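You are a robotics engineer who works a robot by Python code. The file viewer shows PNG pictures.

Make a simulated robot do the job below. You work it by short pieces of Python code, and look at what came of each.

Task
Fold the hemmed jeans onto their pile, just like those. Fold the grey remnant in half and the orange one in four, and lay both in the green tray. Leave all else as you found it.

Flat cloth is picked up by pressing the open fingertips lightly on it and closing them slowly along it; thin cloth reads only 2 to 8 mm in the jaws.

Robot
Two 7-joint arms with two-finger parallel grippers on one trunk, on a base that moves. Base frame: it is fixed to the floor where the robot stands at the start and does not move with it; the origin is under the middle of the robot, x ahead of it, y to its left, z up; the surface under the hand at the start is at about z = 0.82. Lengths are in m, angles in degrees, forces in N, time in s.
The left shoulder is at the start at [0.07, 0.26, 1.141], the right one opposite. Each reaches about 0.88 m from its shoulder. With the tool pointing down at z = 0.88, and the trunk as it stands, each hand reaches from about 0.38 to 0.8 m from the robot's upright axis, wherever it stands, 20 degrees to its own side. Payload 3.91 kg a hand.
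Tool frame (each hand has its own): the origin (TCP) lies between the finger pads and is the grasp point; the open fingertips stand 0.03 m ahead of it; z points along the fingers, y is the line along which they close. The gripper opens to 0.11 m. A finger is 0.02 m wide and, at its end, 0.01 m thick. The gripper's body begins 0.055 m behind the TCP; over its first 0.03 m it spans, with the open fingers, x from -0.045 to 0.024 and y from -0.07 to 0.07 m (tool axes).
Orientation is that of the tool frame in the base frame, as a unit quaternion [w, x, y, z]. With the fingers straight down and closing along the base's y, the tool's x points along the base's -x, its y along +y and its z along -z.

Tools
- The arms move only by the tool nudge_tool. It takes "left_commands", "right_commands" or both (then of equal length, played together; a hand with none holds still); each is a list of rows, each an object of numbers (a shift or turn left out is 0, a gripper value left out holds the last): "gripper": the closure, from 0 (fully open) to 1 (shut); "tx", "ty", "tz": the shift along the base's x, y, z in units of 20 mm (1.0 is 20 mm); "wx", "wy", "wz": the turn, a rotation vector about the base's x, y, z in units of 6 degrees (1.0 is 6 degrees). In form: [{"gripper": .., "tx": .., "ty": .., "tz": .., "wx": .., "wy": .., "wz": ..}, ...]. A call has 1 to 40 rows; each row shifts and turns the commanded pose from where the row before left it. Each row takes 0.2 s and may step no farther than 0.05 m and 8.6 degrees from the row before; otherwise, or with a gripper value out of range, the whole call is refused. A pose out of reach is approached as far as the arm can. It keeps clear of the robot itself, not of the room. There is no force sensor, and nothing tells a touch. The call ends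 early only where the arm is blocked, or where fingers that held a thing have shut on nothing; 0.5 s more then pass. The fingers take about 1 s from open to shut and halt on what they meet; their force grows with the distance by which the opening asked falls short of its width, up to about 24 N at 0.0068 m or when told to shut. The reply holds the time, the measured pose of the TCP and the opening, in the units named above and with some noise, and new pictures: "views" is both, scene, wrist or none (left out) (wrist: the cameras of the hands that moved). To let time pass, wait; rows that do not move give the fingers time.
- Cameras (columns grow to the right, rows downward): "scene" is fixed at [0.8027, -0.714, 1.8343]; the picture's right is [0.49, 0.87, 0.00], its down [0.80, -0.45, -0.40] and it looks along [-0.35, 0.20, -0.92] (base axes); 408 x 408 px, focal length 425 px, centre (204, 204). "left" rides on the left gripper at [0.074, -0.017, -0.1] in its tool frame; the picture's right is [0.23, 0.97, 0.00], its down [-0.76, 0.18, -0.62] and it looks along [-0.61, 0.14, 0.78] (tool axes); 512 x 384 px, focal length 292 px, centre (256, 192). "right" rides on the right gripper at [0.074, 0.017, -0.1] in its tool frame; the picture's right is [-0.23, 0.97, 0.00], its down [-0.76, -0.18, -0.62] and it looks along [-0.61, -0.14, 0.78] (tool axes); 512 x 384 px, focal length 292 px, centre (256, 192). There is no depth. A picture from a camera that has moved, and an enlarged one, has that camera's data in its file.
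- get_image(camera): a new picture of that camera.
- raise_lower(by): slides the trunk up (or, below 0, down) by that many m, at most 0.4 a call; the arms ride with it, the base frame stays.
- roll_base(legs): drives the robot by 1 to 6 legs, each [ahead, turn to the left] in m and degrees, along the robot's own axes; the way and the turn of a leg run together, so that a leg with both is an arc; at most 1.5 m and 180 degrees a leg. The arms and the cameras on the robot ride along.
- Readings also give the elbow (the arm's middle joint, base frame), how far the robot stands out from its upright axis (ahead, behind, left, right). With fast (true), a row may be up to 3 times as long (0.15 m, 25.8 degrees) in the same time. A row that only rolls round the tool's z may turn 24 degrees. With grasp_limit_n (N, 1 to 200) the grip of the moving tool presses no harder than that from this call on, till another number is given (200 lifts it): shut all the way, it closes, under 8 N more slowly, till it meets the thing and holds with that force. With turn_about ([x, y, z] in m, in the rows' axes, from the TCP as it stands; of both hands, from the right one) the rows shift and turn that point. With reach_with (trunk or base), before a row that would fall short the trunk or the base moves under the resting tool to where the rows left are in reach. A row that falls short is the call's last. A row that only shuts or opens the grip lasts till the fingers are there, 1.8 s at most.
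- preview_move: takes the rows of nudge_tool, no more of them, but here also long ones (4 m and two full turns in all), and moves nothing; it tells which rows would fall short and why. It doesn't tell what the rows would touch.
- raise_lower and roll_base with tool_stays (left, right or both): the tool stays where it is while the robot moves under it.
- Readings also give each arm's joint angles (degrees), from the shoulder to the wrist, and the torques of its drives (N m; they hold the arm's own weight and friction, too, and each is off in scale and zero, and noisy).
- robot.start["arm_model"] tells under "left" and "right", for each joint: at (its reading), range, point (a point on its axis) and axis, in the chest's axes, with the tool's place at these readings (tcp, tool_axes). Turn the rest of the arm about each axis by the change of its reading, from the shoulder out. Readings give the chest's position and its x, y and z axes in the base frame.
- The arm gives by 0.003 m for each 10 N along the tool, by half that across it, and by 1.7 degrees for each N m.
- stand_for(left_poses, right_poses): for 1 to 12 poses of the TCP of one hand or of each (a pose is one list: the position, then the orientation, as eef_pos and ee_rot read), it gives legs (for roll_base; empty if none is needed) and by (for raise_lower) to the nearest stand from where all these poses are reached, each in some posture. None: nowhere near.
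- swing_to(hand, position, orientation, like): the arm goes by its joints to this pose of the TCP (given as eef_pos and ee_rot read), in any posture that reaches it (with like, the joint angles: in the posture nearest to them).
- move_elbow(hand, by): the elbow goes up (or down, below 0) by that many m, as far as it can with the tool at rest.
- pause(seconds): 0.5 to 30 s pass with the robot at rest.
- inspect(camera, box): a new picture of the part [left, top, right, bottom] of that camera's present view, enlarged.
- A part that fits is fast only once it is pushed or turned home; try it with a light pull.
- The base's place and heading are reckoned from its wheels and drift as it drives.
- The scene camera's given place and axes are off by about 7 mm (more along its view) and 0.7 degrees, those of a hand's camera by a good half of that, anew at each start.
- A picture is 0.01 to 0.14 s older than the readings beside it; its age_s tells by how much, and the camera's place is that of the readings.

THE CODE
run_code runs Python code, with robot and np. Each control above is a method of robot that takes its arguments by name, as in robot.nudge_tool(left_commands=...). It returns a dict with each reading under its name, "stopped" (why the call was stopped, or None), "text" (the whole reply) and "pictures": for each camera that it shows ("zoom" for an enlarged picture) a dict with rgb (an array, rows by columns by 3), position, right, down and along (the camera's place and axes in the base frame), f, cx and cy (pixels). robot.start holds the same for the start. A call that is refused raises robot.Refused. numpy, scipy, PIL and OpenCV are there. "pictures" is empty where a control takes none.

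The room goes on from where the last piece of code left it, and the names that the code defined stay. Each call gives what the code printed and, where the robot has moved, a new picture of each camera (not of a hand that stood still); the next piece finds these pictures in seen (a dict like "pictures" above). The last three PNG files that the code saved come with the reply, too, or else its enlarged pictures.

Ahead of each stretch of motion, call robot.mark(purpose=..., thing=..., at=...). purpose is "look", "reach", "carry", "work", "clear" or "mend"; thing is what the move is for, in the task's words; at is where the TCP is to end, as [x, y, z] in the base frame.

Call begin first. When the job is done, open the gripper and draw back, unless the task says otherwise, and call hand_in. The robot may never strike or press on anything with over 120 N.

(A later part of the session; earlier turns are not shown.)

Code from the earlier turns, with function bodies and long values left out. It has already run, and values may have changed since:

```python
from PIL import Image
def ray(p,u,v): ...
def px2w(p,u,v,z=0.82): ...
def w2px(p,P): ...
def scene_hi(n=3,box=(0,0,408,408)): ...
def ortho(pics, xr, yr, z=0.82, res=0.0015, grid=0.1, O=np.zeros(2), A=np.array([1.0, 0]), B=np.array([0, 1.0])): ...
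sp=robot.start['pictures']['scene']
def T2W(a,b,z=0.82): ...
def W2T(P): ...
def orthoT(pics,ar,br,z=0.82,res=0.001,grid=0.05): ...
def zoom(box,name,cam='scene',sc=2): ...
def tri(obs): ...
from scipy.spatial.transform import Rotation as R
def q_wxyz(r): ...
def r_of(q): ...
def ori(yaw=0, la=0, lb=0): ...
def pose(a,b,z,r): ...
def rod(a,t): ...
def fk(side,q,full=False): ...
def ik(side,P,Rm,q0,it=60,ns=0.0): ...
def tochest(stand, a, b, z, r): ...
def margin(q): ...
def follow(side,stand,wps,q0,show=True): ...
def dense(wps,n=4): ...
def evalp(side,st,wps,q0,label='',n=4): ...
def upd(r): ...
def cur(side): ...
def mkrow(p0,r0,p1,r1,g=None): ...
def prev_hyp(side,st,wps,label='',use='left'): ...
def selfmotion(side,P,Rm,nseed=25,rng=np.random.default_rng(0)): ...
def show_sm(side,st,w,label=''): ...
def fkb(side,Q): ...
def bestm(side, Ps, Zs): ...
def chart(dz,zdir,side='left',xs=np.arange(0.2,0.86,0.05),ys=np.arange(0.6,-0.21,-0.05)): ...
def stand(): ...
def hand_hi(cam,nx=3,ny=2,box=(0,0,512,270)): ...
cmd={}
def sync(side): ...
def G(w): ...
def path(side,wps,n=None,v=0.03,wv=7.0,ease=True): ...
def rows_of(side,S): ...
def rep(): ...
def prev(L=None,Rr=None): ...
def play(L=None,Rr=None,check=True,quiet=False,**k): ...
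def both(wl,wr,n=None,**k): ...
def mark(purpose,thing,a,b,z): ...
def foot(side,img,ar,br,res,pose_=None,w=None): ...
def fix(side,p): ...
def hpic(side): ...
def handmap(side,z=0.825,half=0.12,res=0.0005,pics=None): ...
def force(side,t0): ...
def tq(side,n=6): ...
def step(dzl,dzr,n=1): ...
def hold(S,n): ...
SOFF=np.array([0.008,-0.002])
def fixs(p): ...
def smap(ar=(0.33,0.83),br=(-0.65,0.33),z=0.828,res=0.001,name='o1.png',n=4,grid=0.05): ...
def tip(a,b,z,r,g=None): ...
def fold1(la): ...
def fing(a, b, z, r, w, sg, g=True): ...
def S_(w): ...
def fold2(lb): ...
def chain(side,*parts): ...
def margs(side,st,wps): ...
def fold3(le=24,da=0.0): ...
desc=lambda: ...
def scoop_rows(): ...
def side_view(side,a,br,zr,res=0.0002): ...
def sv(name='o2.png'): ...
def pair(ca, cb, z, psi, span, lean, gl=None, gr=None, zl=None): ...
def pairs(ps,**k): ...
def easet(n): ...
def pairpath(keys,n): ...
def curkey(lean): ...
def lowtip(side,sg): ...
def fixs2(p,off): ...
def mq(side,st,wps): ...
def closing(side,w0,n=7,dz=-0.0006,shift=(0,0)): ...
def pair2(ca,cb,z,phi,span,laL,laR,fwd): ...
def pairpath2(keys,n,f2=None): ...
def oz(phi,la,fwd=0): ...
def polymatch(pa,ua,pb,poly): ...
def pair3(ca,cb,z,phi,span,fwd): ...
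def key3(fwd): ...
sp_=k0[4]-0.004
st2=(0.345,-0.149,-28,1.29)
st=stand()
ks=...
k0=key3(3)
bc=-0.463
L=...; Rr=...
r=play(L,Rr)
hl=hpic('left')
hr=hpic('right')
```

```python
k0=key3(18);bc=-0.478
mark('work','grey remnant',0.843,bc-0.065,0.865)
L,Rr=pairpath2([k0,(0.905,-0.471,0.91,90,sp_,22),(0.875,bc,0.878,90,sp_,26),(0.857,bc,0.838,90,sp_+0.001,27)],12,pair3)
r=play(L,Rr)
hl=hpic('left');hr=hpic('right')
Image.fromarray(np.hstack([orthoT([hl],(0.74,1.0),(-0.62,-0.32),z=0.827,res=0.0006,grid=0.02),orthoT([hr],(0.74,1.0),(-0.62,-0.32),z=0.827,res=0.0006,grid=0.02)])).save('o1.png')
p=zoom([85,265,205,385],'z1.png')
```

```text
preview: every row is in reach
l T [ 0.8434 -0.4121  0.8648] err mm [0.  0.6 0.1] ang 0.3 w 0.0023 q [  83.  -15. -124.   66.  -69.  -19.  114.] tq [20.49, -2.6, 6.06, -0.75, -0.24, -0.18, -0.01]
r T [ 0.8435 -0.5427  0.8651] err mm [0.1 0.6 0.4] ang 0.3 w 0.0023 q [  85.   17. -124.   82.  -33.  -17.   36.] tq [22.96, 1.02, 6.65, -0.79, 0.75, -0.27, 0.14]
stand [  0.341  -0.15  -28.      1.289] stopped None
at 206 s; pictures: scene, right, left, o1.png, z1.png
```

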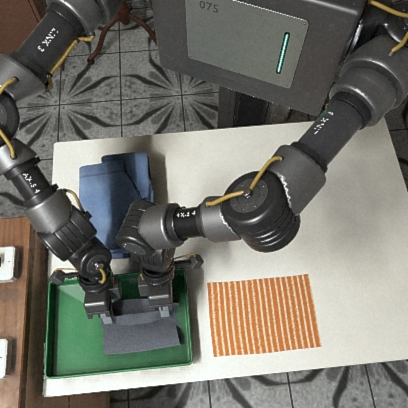

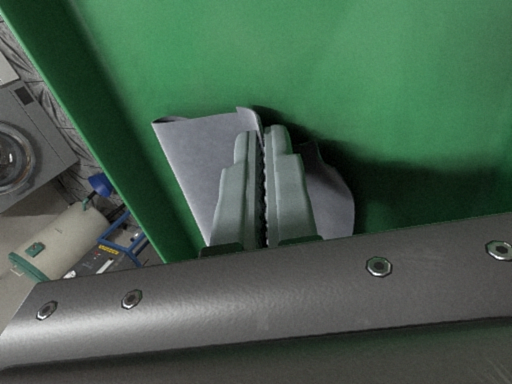

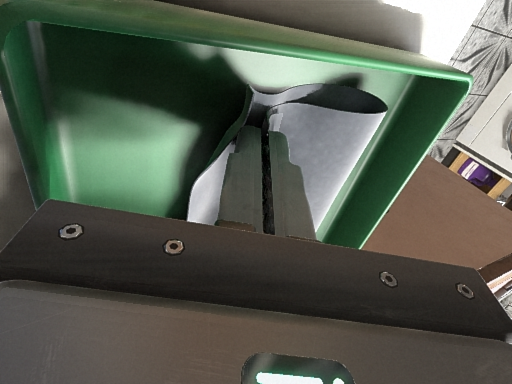

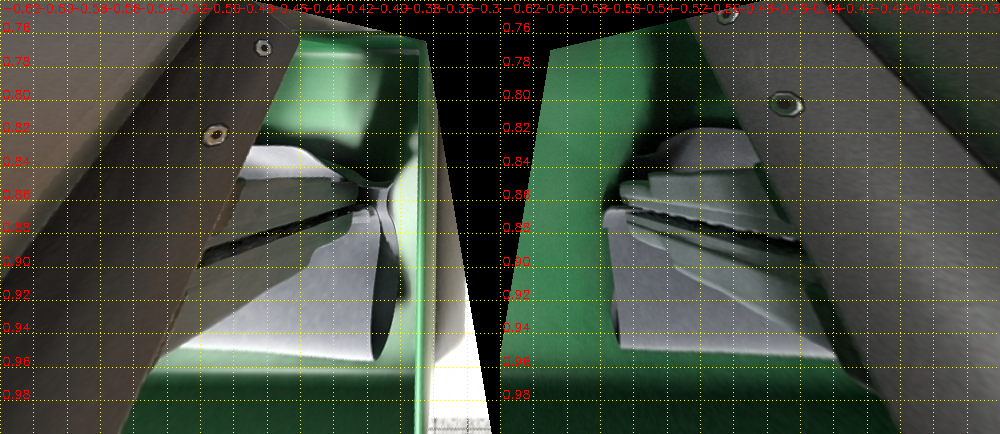

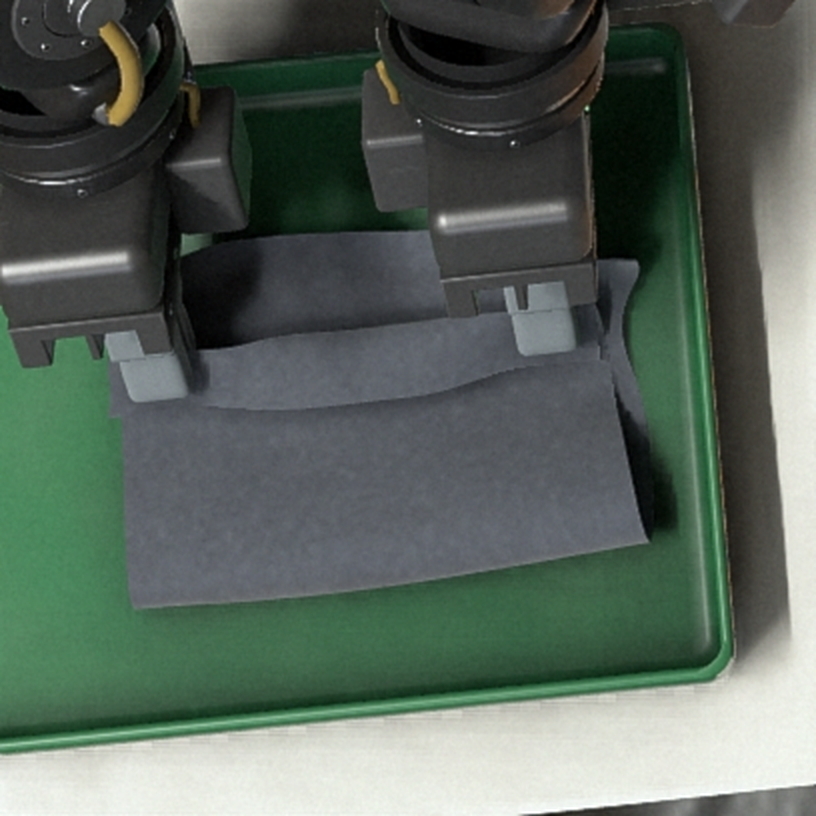

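```python
w=0.024;bl=bc+0.005+0.066;br_=bc+0.005-0.066
def outp(side,b):
    yaw,sg=(270,1) if side=='left' else (90,-1)
    return [fing(0.872,b,0.834,ori(yaw,12),w,sg),fing(0.852,b,0.831,ori(yaw,2),w,sg),fing(0.826,b,0.831,ori(yaw,0),w,sg),fing(0.826,b,0.87,ori(yaw,0),w,sg),fing(0.82,b,0.93,ori(yaw,0),w,sg)]
def rel(side,b):
    p_,r_,g_=cmd[side];t=W2T(p_);return [(T2W(t[0],t[1]+(b-t[1])*k/3,t[2]+0.001*k),r_,g_ if k<2 else G(w)) for k in(1,2,3,3)]
L=chain('left',lambda:rel('left',bl),lambda:path('left',outp('left',bl),n=16));Rr=chain('right',lambda:rel('right',br_),lambda:path('right',outp('right',br_),n=16))
mark('clear','grey remnant',0.81,br_,0.96)
r=play(L,Rr)
p=zoom([85,265,205,385],'z1.png')
```

```text
preview: every row is in reach
l T [ 0.8075 -0.4073  0.9601] err mm [-0.5 -0.3  0.1] ang 0.1 w 0.0242 q [  94.   -6. -112.   74.  -69.   10.  109.] tq [21.97, -0.74, 7.33, -0.84, -0.04, 0.21, 0.01]
r T [ 0.808  -0.5385  0.9604] err mm [-0.   0.5  0.4] ang 0.1 w 0.0244 q [  97.    9. -121.   75.  -63.   14.   40.] tq [24.22, 0.95, 6.24, -2.72, -0.07, 0.12, 0.16]
stand [  0.341  -0.15  -28.      1.291] stopped None
at 211 s; pictures: scene, right, left, z1.png
```

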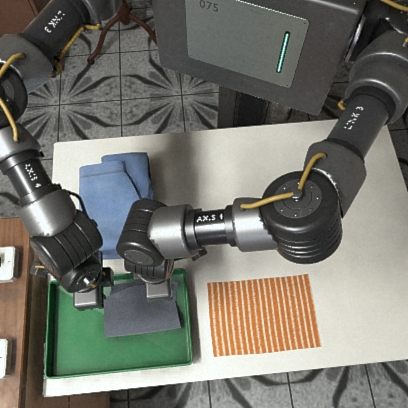

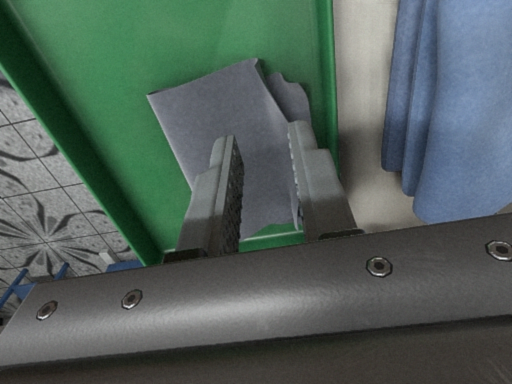

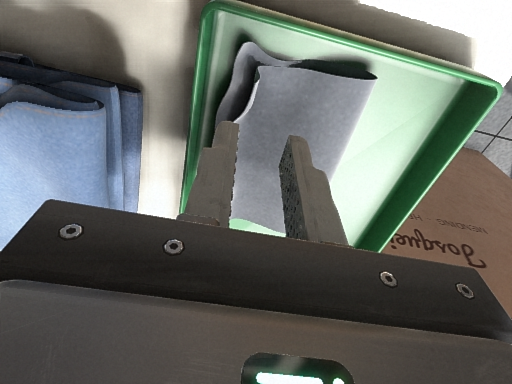

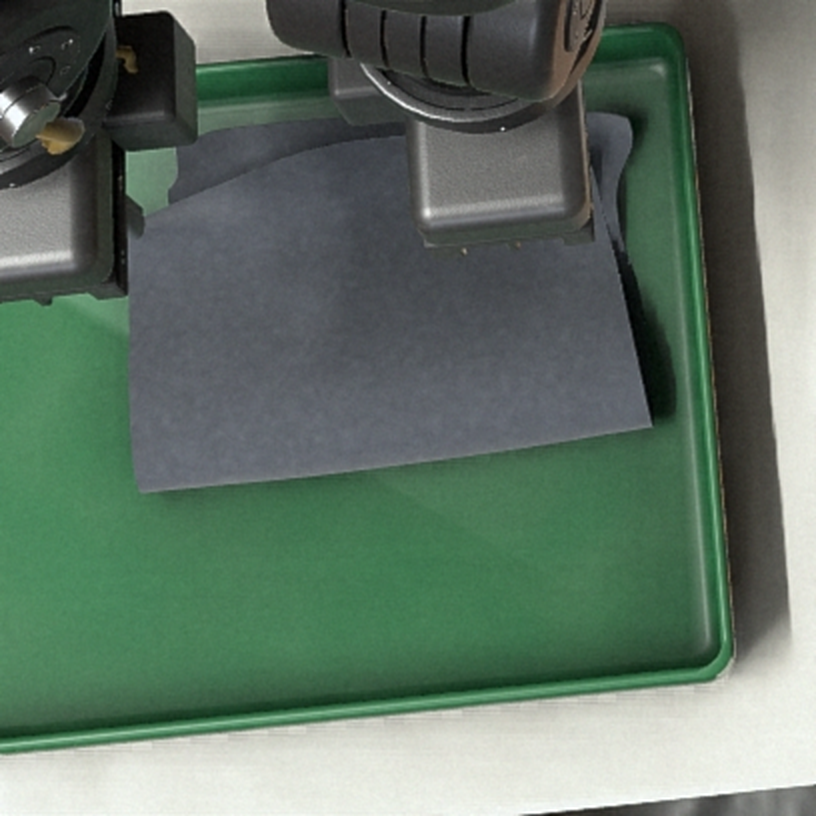

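```python
p3=zoom([190,20,410,185],'z3.png','left',sc=2);p2=zoom([130,40,350,205],'z2.png','right',sc=2)
hl=hpic('left');hr=hpic('right')
Image.fromarray(np.hstack([orthoT([hl],(0.74,1.0),(-0.62,-0.32),z=0.827,res=0.0006,grid=0.02),orthoT([hr],(0.74,1.0),(-0.62,-0.32),z=0.827,res=0.0006,grid=0.02)])).save('o1.png')
```

```text
at 211 s; pictures: z3.png, z2.png, o1.png
```

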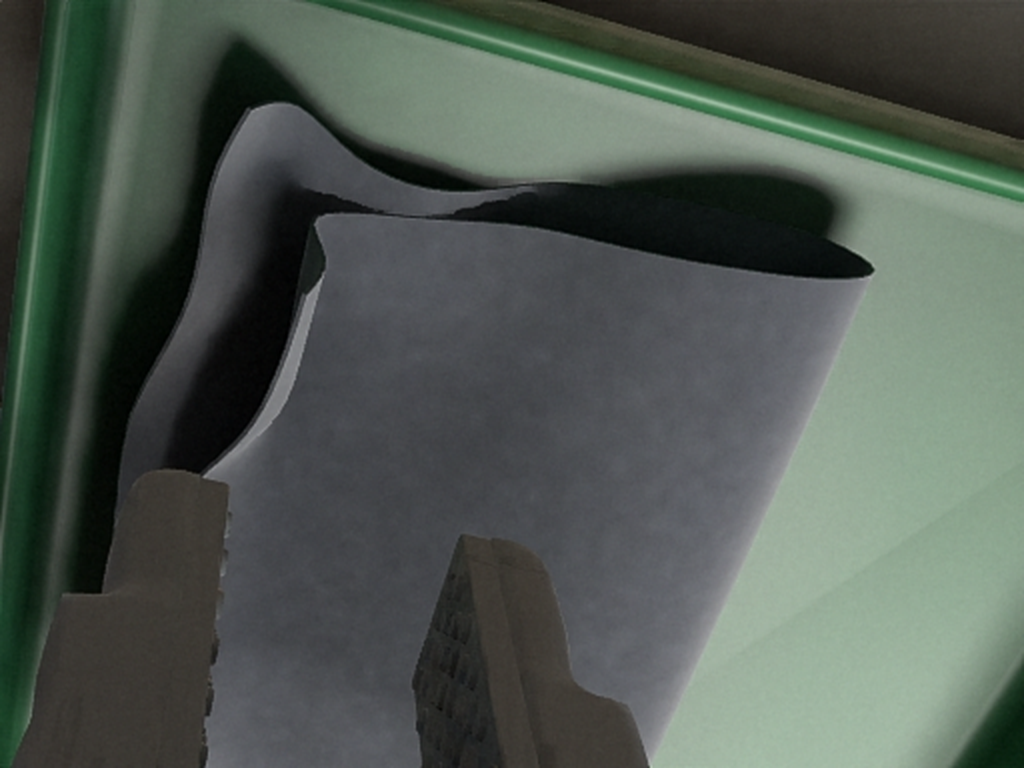

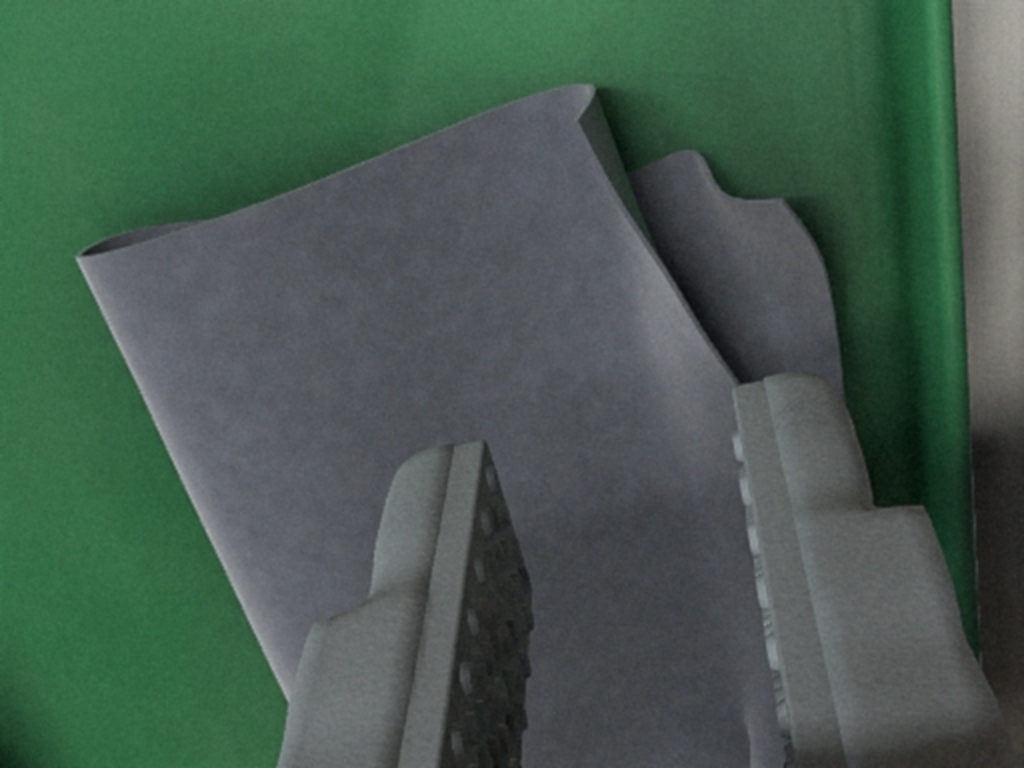

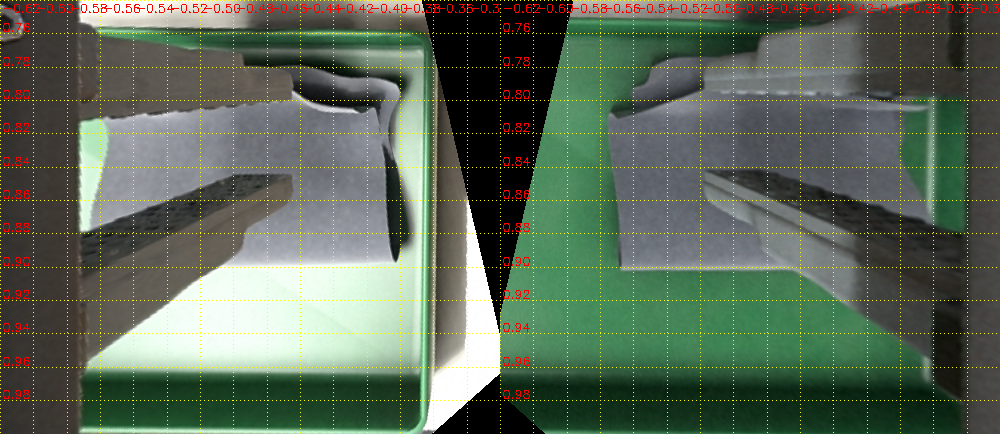

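```python
SO3=SOFF+[-0.012,-0.02]
ps_=fixs2(p,SO3);pl2=fix('left',p3);pr2=fix('right',p2)
Image.fromarray(orthoT([ps_],(0.74,1.0),(-0.62,-0.34),z=0.828,res=0.00035,grid=0.02)).save('o1.png')
for n,obs in dict(foldR=[(ps_,140,492),(pr2,78,258)],foldL=[(ps_,652,428),(pl2,873,268)],botL=[(ps_,625,117),(pl2,270,102)],botRk=[(ps_,168,197),(pr2,690,150)],botR=[(ps_,178,148),(pr2,782,198)]).items():
    X,e=tri([(q,u/2,v/2) for q,u,v in obs]);print(n,W2T(X).round(3),e)
for z in(0.83,0.84,0.85): print(z,'topR bend',W2T(px2w(pr2,590/2,84/2,z)).round(3),'tip',W2T(px2w(pr2,578/2,120/2,z)).round(3),'topL',W2T(px2w(pl2,316/2,218/2,z)).round(3),W2T(px2w(pl2,325/2,262/2,z)).round(3))
```

```text
foldR [ 0.894 -0.552  0.843] [array([-0.1,  0.1]), array([0.3, 0.3])]
foldL [ 0.889 -0.381  0.842] [array([2.6, 0.5]), array([-3.8,  5.2])]
botL [ 0.79  -0.38   0.856] [array([6.9, 3.6]), array([-13. ,  15.6])]
botRk [ 0.795 -0.544  0.835] [array([ 0.3, -0.9]), array([-1.9, -0.3])]
botR [ 0.782 -0.538  0.849] [array([ 0. , -0.2]), array([-0.4,  0. ])]
0.83 topR bend [ 0.808 -0.556  0.83 ] tip [ 0.811 -0.551  0.83 ] topL [ 0.804 -0.395  0.83 ] [ 0.807 -0.401  0.83 ]
0.84 topR bend [ 0.807 -0.558  0.84 ] tip [ 0.81  -0.553  0.84 ] topL [ 0.803 -0.392  0.84 ] [ 0.806 -0.399  0.84 ]
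0.85 topR bend [ 0.807 -0.56   0.85 ] tip [ 0.81  -0.556  0.85 ] topL [ 0.803 -0.39   0.85 ] [ 0.805 -0.396  0.85 ]
at 211 s; pictures: o1.png
```

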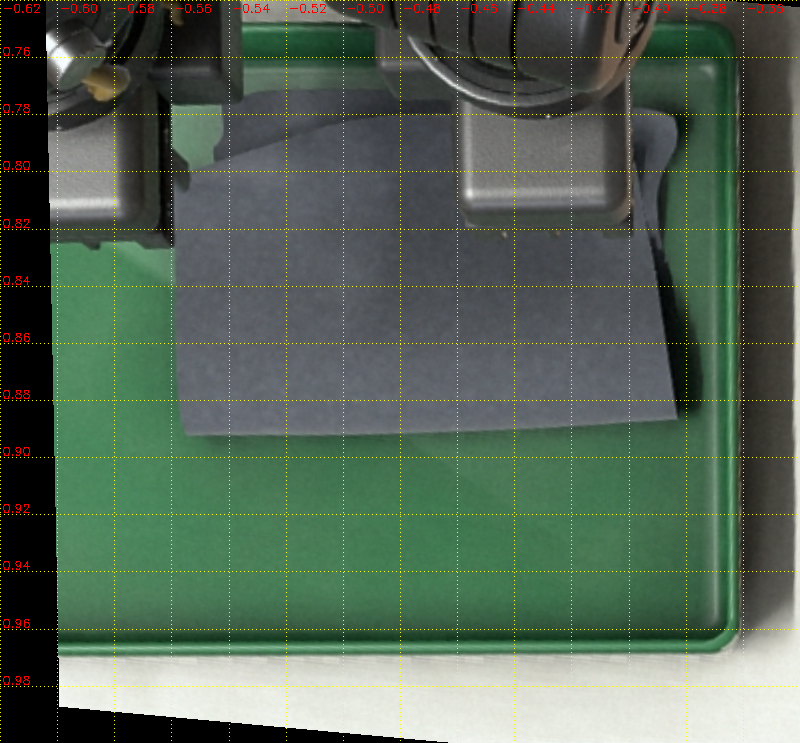

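```python
mark('mend','grey remnant',0.838,-0.541,0.855)
oL_=ori(270,-1.5);oR_=ori(90,-1.5);bl=-0.411;br_=-0.540
L,Rr=both([fing(0.853,bl,0.865,oL_,0.024,1),fing(0.851,bl,0.8245,oL_,0.024,1)],[fing(0.853,br_,0.865,oR_,0.024,-1),fing(0.851,br_,0.8245,oR_,0.024,-1)],n=9)
r=play(L,Rr)
p3=zoom([130,40,410,250],'z3.png','left',sc=2);p2=zoom([130,40,410,250],'z2.png','right',sc=2)
```

```text
preview: every row is in reach
l T [ 0.8398 -0.4105  0.8581] err mm [0.  0.5 3.3] ang 0.3 w 0.0244 q [  82.  -10. -120.   53.  -62.   11.   96.] tq [19.67, -2.07, 5.79, -0.2, 0.19, 0.35, 0.05]
r T [ 0.8403 -0.5387  0.8581] err mm [0.6 1.3 3.3] ang 0.3 w 0.0239 q [  84.   -2. -128.   47.  -58.   20.   30.] tq [20.57, 0.79, 3.4, -1.49, -0.07, 0.02, 0.16]
stand [  0.341  -0.15  -28.      1.291] stopped None
at 214 s; pictures: scene, right, left, z3.png, z2.png
```

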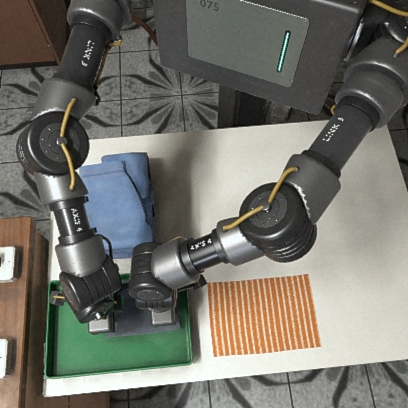

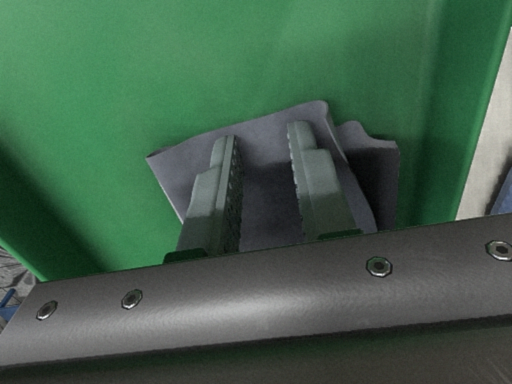

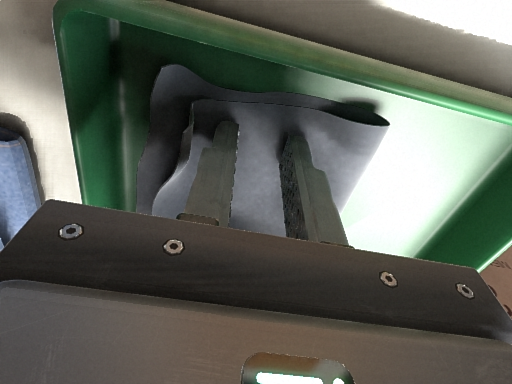

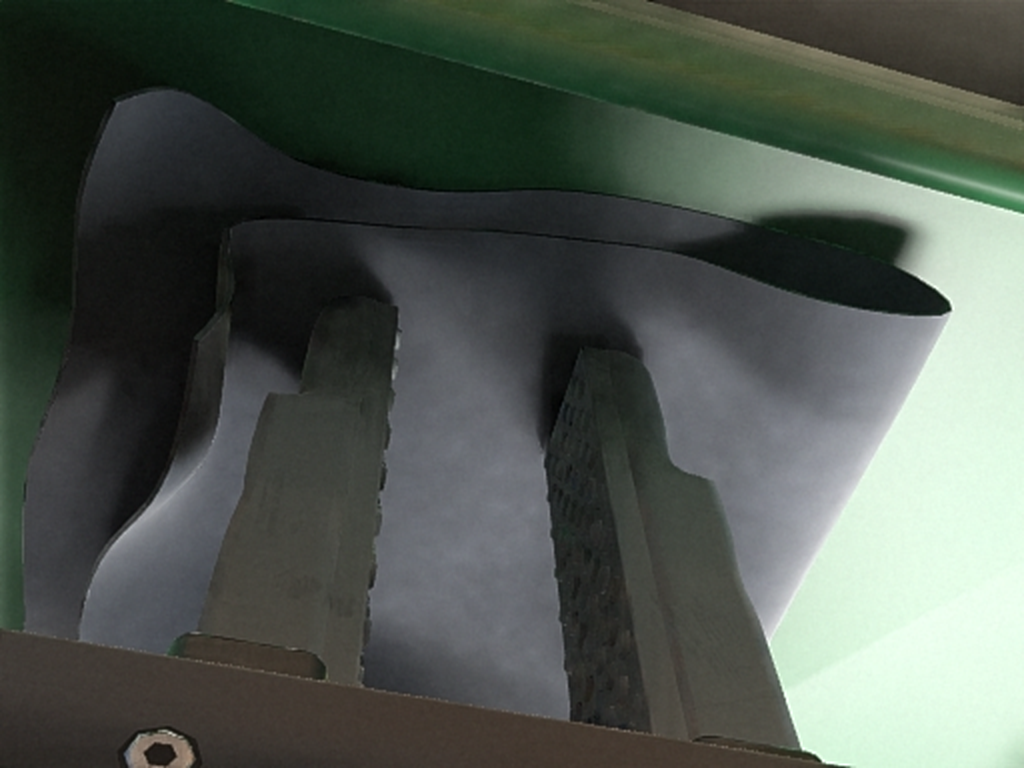

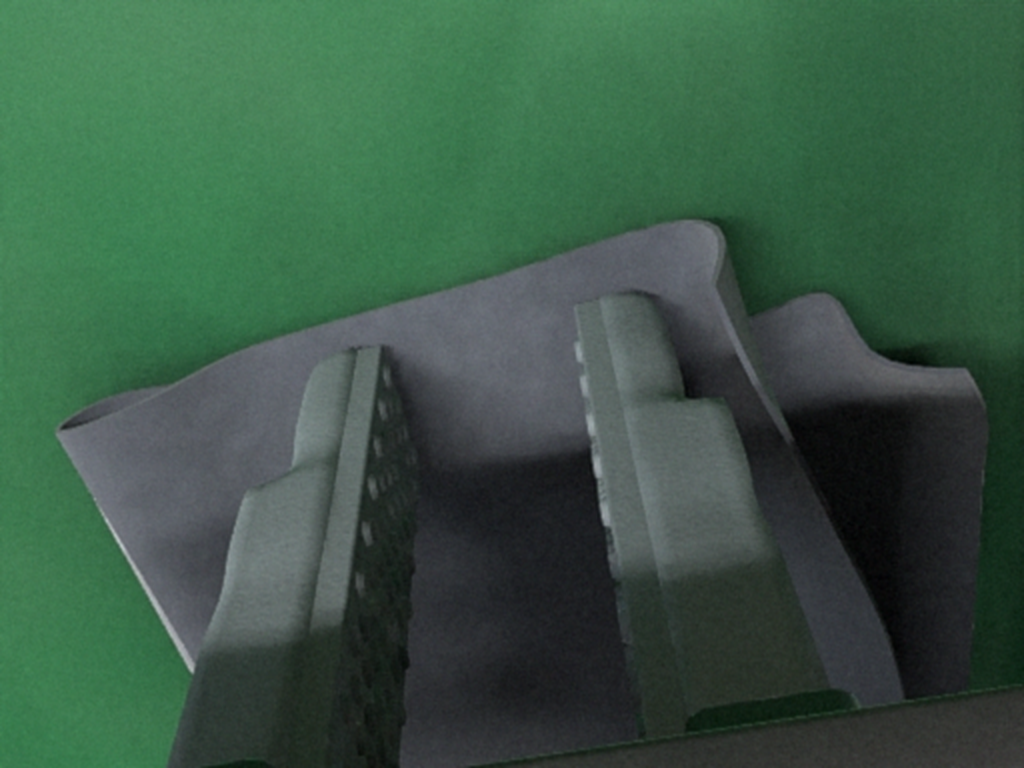

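```python
L=[];Rr=[];N=9
for k in range(1,N+1):
    t=k/N;w=0.024+0.046*t;a_=0.851+0.027*t
    L.append(S_(fing(a_,bl,0.8255,ori(270,-1.5+0.5*t),w,1)));Rr.append(S_(fing(a_,br_,0.8255,ori(90,-1.5+0.5*t),w,-1)))
r=play(L,Rr)
p3=zoom([100,40,440,295],'z3.png','left',sc=2);p2=zoom([100,40,440,295],'z2.png','right',sc=2)
```

```text
preview: every row is in reach
l T [ 0.842  -0.4108  0.8584] err mm [-1.5  0.2  2.3] ang 0.4 w 0.0694 q [  82.  -10. -120.   54.  -62.   11.   96.] tq [20.8, -1.31, 5.05, -0.83, 0.14, 0.09, 0.09]
r T [ 0.8438 -0.5397  0.8584] err mm [0.3 0.3 2.3] ang 0.3 w 0.0697 q [  84.   -2. -128.   46.  -57.   20.   29.] tq [21.91, -0.13, 3.31, -2.79, 0.12, 0.08, 0.11]
stand [  0.341  -0.15  -28.      1.291] stopped None
at 216 s; pictures: scene, right, left, z3.png, z2.png
```

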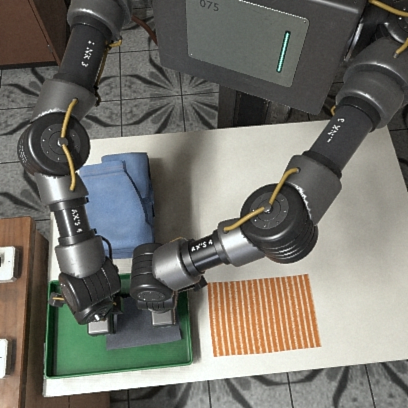

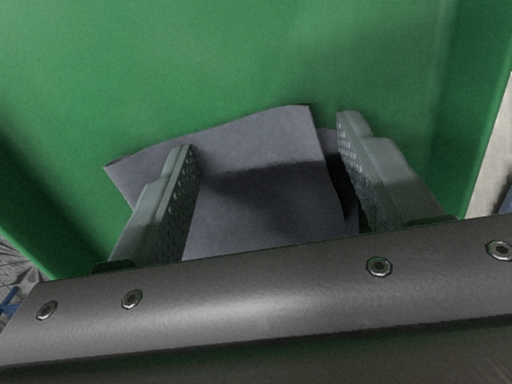

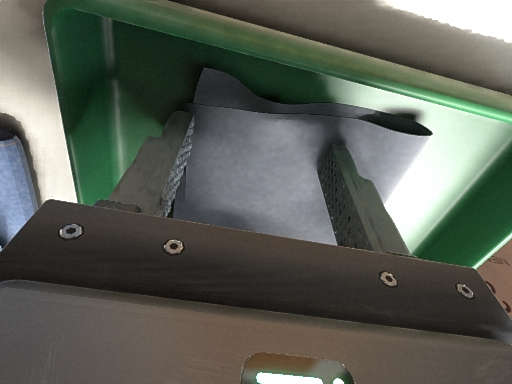

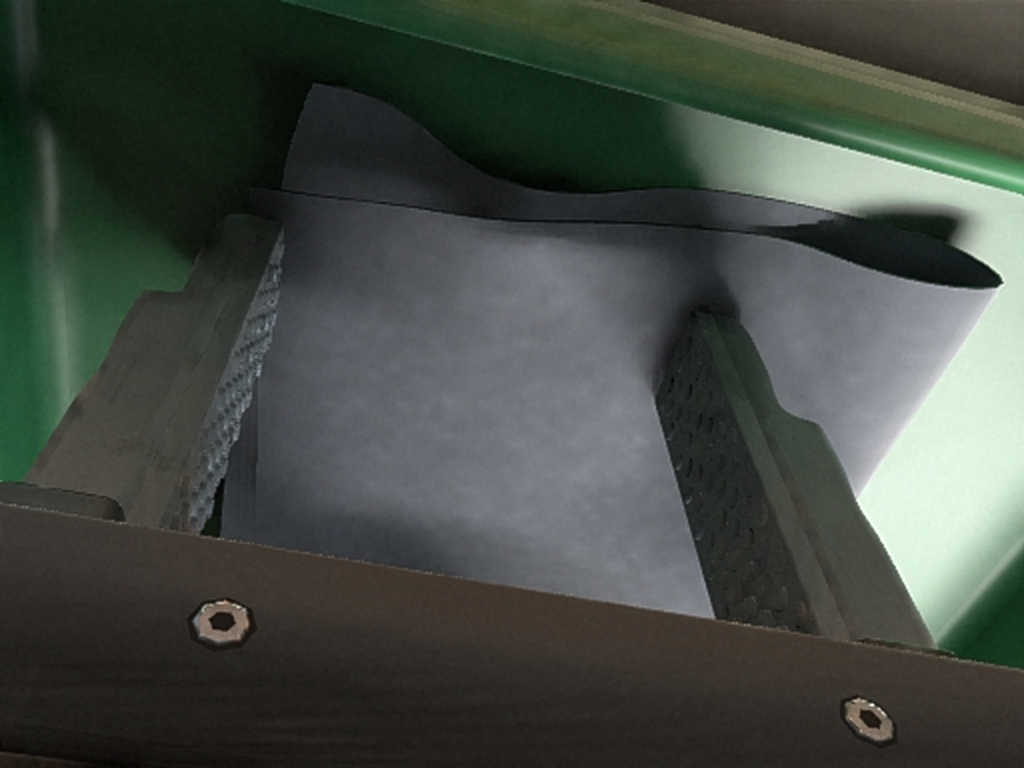

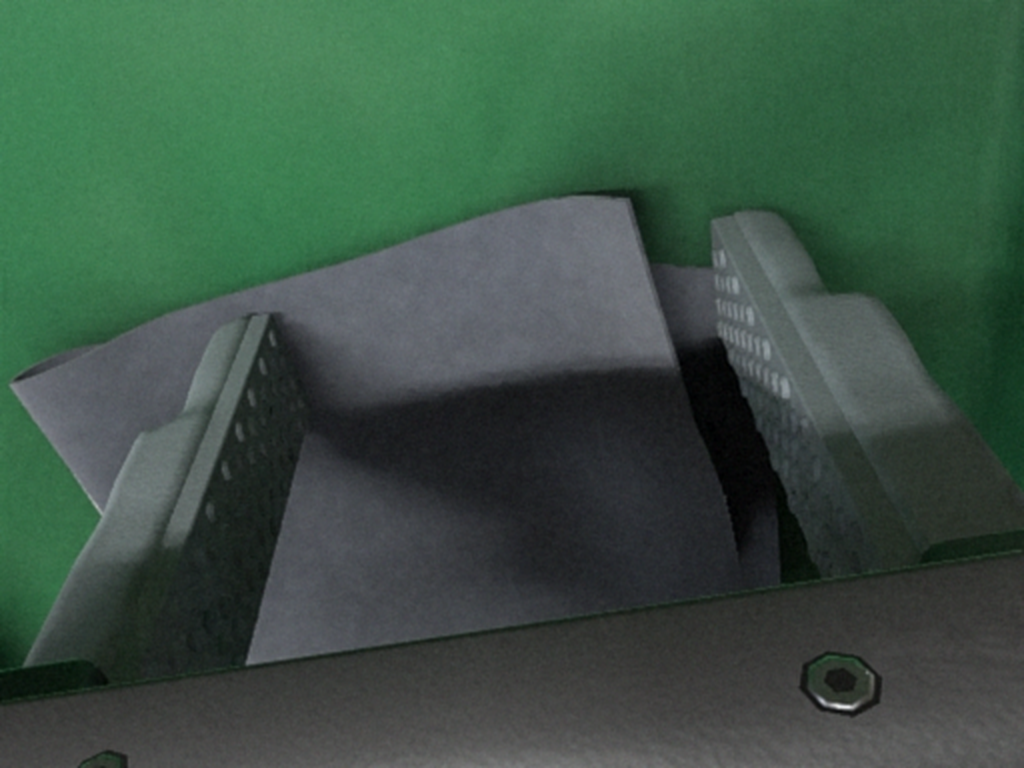

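```python
mark('clear','grey remnant',0.84,-0.54,0.94)
L,Rr=both([(0.843,bl,0.885),(0.848,bl+0.015,0.94,None,G(0.05))],[(0.843,br_,0.885),(0.838,br_,0.94,None,G(0.05))],n=6)
r=play(L,Rr,quiet=True)
mark('reach','orange remnant',0.946,-0.282,0.853)
r=upd(robot.roll_base(legs=[[0,26]]));sync('left');sync('right');rep()
p=zoom([45,260,195,410-2],'z1.png') if False else zoom([85,265,205,385],'z1.png')
```

```text
preview: every row is in reach
l T [ 0.9062 -0.142   0.9394] err mm [0. 0. 0.] ang 0.0 w 0.0497 q [  92.   -4. -115.   68.  -67.   12.  101.] tq [22.82, -0.78, 6.89, -1.23, -0.06, 0.21, 0.06]
r T [ 0.9627 -0.2748  0.9394] err mm [0. 0. 0.] ang 0.0 w 0.0499 q [  93.    3. -122.   60.  -64.   19.   33.] tq [25.31, 0.93, 5.54, -2.36, 0.16, -0.05, 0.17]
stand [ 0.339 -0.146 -1.1    1.29 ] stopped None
at 219 s; pictures: scene, right, left, z1.png
```

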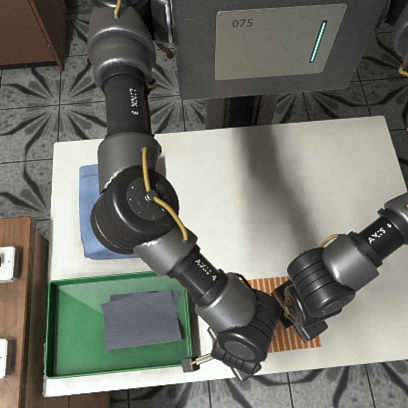

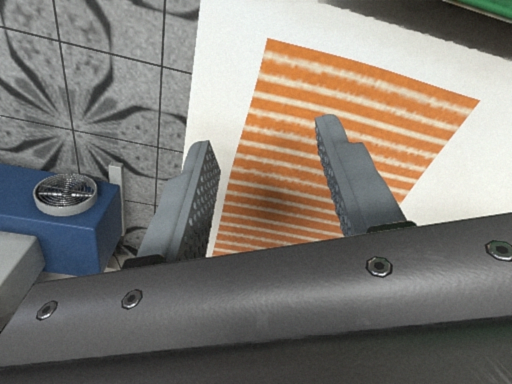

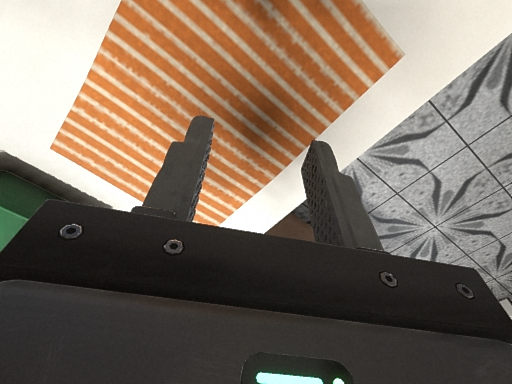

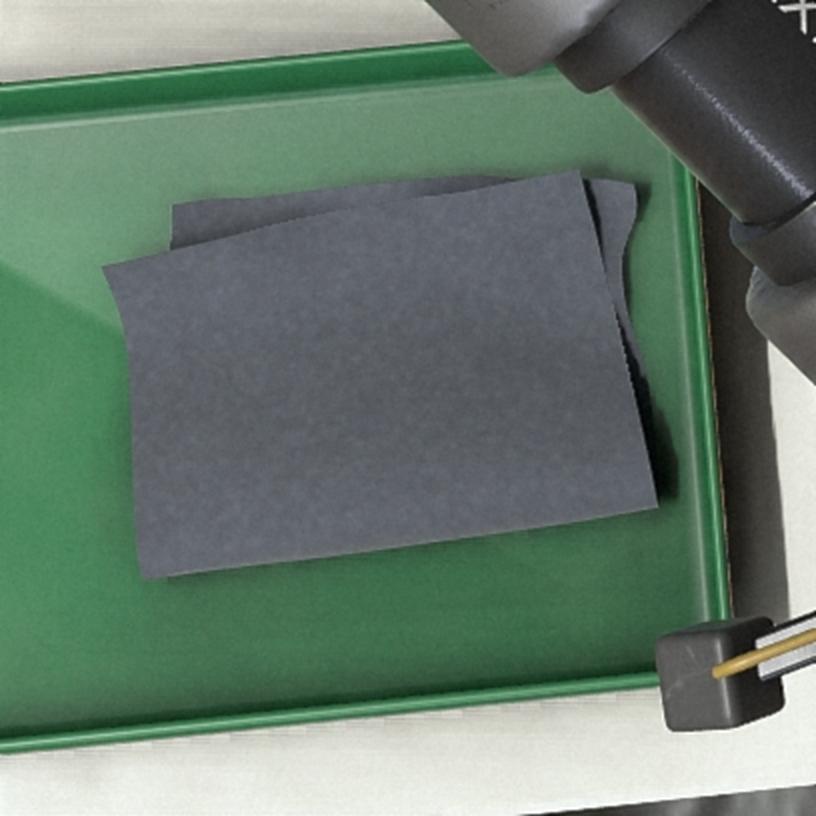

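```python
hl=hpic('left');hr=hpic('right')
oc=dict(FR=W2T(px2w(hr,268,38,0.822)),NR=W2T(px2w(hr,480,100,0.822)),FL=W2T(px2w(hl,405,55,0.822)),NR2=W2T(px2w(hl,50,148,0.822)))
print({k:v.round(4) for k,v in oc.items()})
s0=fixs2(sp,SOFF);print([W2T(px2w(s0,u,v,0.822)).round(4) for u,v in((214.5,356),(208,283),(320.5,346.5))])
SO4=SOFF+[-0.005,-0.012]
ps_=fixs2(p,SO4)
for n,(u,v) in dict(topR=(103,267),botR=(173,204),topL=(580,172),botL=(635,183),foldR=(145,578),foldL=(658,507)).items(): print(n,W2T(px2w(ps_,u/2,v/2,0.833)).round(3))
mark('mend','grey remnant',0.835,-0.555,0.858)
Rr=path('right',[tip(0.89,-0.45,0.915,ori(160,0),G(0.035)),tip(0.84,-0.555,0.875,ori(180,0),G(0.028))],v=0.04)
L=path('left',[tip(0.945,-0.078,0.90,ori(270,0),G(0.034))],n=len(Rr))
r=play(L,Rr)
Image.fromarray(handmap('right',0.83,half=0.08,res=0.00025)).save('o2.png')
p2=zoom([130,20,410,230],'z2.png','right',sc=2)
```

```text
{'FR': array([ 0.9653, -0.3078,  0.822 ]), 'NR': array([ 0.7943, -0.3044,  0.822 ]), 'FL': array([ 0.9667, -0.0596,  0.822 ]), 'NR2': array([ 0.7995, -0.2969,  0.822 ])}
[array([ 0.9659, -0.2925,  0.822 ]), array([ 0.7996, -0.2912,  0.822 ]), array([ 0.9677, -0.0511,  0.822 ])]
topR [ 0.824 -0.559  0.833]
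botR [ 0.804 -0.535  0.833]
topL [ 0.806 -0.394  0.833]
botL [ 0.812 -0.375  0.833]
foldR [ 0.927 -0.544  0.833]
foldL [ 0.92  -0.375  0.833]
preview: every row is in reach
l T [ 0.9455 -0.0773  0.9306] err mm [0.5 0.7 0.6] ang 0.3 w 0.0346 q [  94.    0. -124.   66.  -60.   17.   70.] tq [23.78, -0.49, 6.7, -2.07, 0.15, 0.08, 0.0]
r T [ 0.8398 -0.5544  0.9047] err mm [-0.2  0.6 -0.3] ang 0.2 w 0.0291 q [  95.   47. -126.   95.  -57.    1.  -44.] tq [18.66, -0.46, 6.13, -0.42, 0.03, -0.11, 0.16]
stand [ 0.339 -0.146 -1.1    1.29 ] stopped None
at 222 s; pictures: scene, right, left, o2.png, z2.png
```

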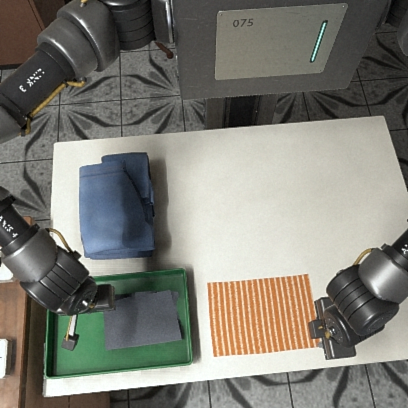

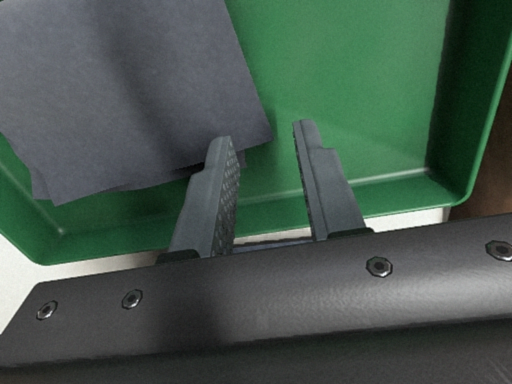

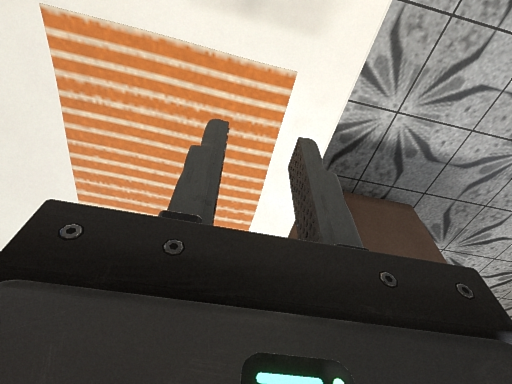

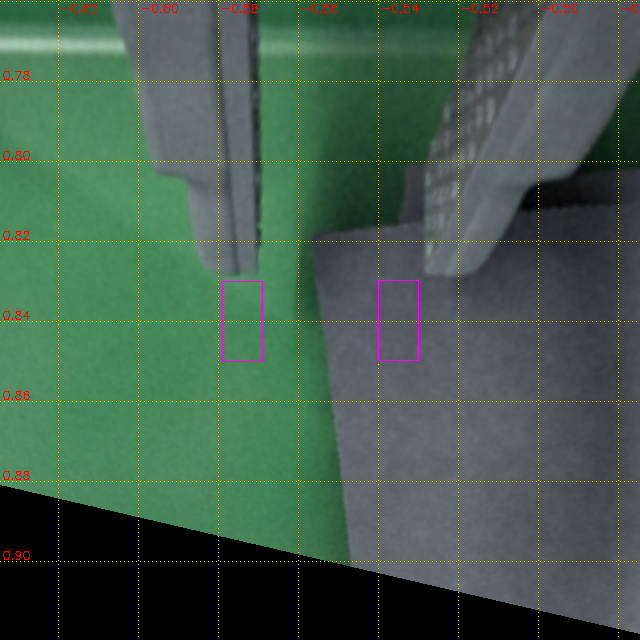

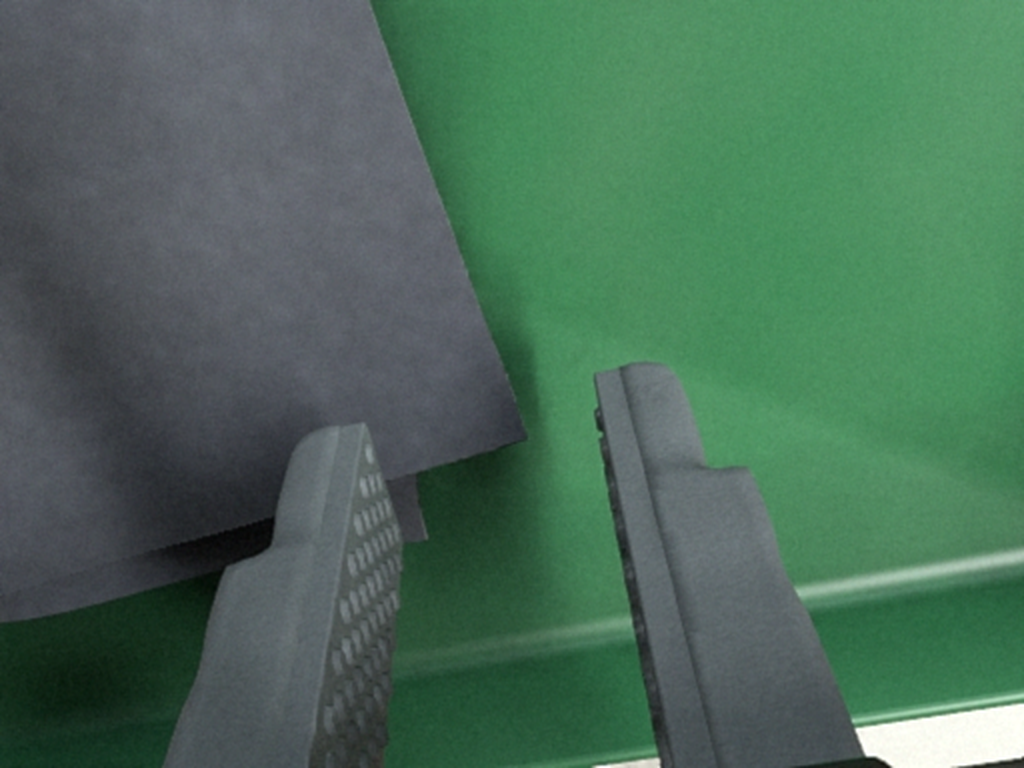

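```python
o=ori(180,0,5)
Rr=path('right',[fing(0.834,-0.5365,0.85,o,0.026,-1),fing(0.834,-0.5365,0.8265,o,0.026,-1)],n=6)
r=play(None,Rr)
p2=zoom([160,60,380,225],'z1.png','right',sc=2)
Rr=[S_(fing(0.834,-0.5365,0.8265,o,max(0.002,0.026*(1-k/7)),-1))[:2]+(G(0.026*(1-k/7)),) for k in range(1,8)]
r=play(None,hold(Rr,2),grasp_limit_n=8)
p2=zoom([160,60,380,225],'z2.png','right',sc=2)
```

```text
preview: every row is in reach
l T [ 0.9448 -0.077   0.9308] err mm [-0.2  1.   0.8] ang 0.3 w 0.0346 q [  94.    0. -124.   66.  -60.   17.   70.] tq [23.37, -1.22, 6.82, -1.83, 0.14, 0.14, 0.08]
r T [ 0.8335 -0.5513  0.8571] err mm [-0.5  0.7  1.8] ang 0.4 w 0.026 q [  88.   48. -125.   91.  -50.    2.  -48.] tq [16.79, 0.39, 5.57, -0.29, 0.44, 0.02, 0.17]
stand [ 0.339 -0.146 -1.1    1.29 ] stopped None
preview: every row is in reach
l T [ 0.9452 -0.0773  0.9303] err mm [0.2 0.7 0.3] ang 0.3 w 0.0346 q [  94.    0. -124.   66.  -60.   17.   70.] tq [23.9, -0.82, 6.69, -1.58, 0.03, 0.16, 0.02]
r T [ 0.8345 -0.5394  0.8581] err mm [0.5 0.7 1.8] ang 0.1 w 0.0036 q [  88.   47. -125.   92.  -50.    1.  -47.] tq [17.06, 1.61, 5.7, -0.16, 0.2, 0.09, 0.1]
stand [ 0.339 -0.146 -1.1    1.29 ] stopped None
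at 226 s; pictures: scene, right, z1.png, z2.png
```

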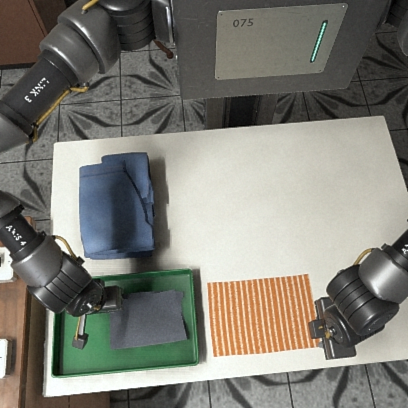

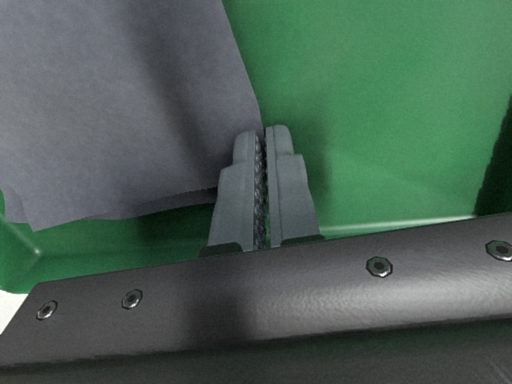

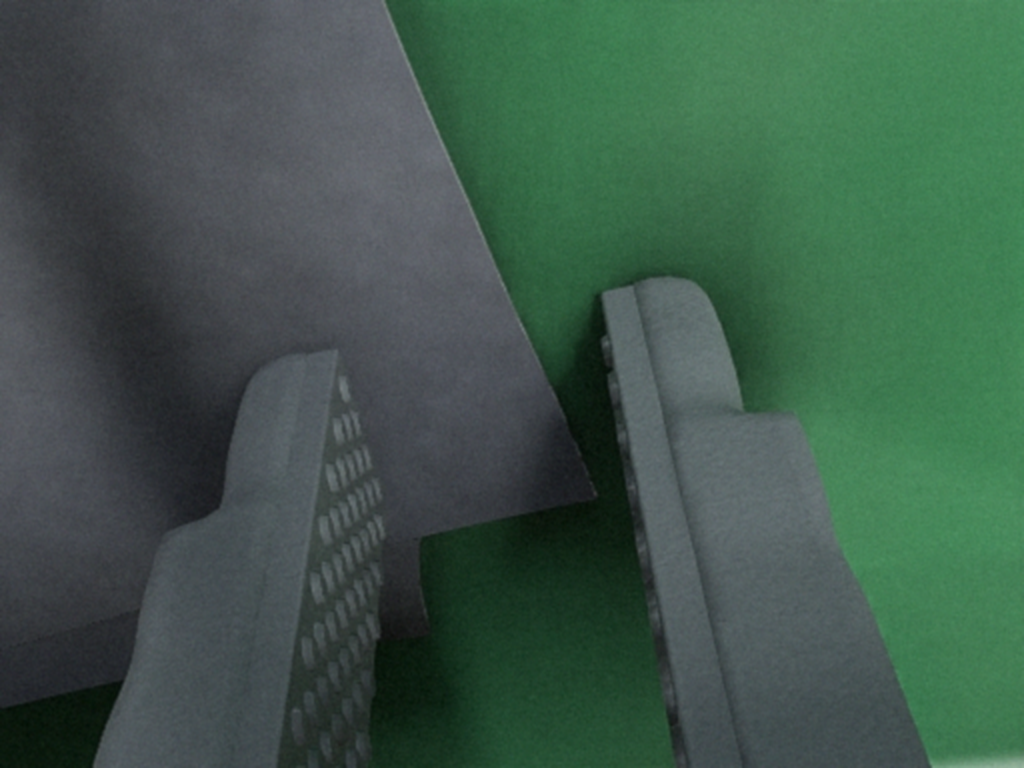

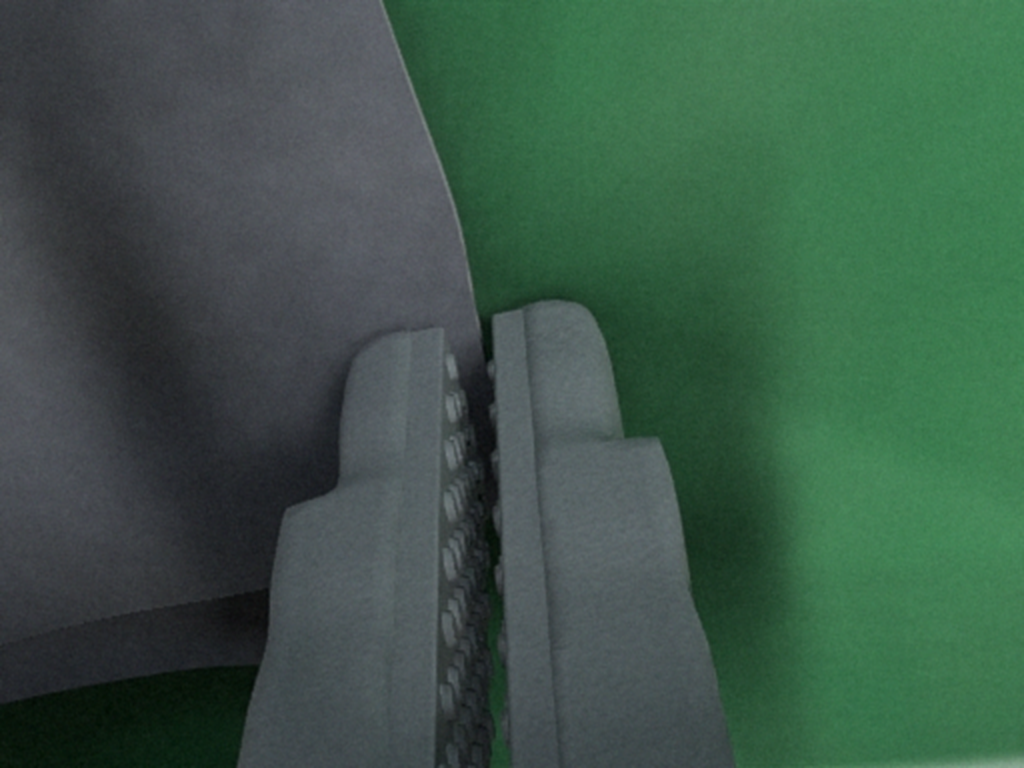

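```python
p_,r_,g_=cmd['right']
r=play(None,[(p_+[0,0,0.004*k],r_,g_) for k in (1,2,3,4)],grasp_limit_n=200)
p2=zoom([160,60,380,225],'z2.png','right',sc=2);p=zoom([85,265,205,385],'z1.png')
```

```text
preview: every row is in reach
l T [ 0.9455 -0.0774  0.9303] err mm [0.5 0.6 0.3] ang 0.3 w 0.0346 q [  94.    0. -124.   66.  -60.   17.   70.] tq [24.31, -0.7, 6.98, -1.8, 0.06, 0.14, 0.04]
r T [ 0.8344 -0.5392  0.8724] err mm [0.4 0.9 0.1] ang 0.1 w 0.0018 q [  90.   48. -124.   93.  -52.    2.  -46.] tq [18.49, 1.19, 6.55, -0.43, 0.15, 0.13, 0.15]
stand [ 0.339 -0.146 -1.1    1.29 ] stopped None
at 228 s; pictures: scene, right, z2.png, z1.png
```

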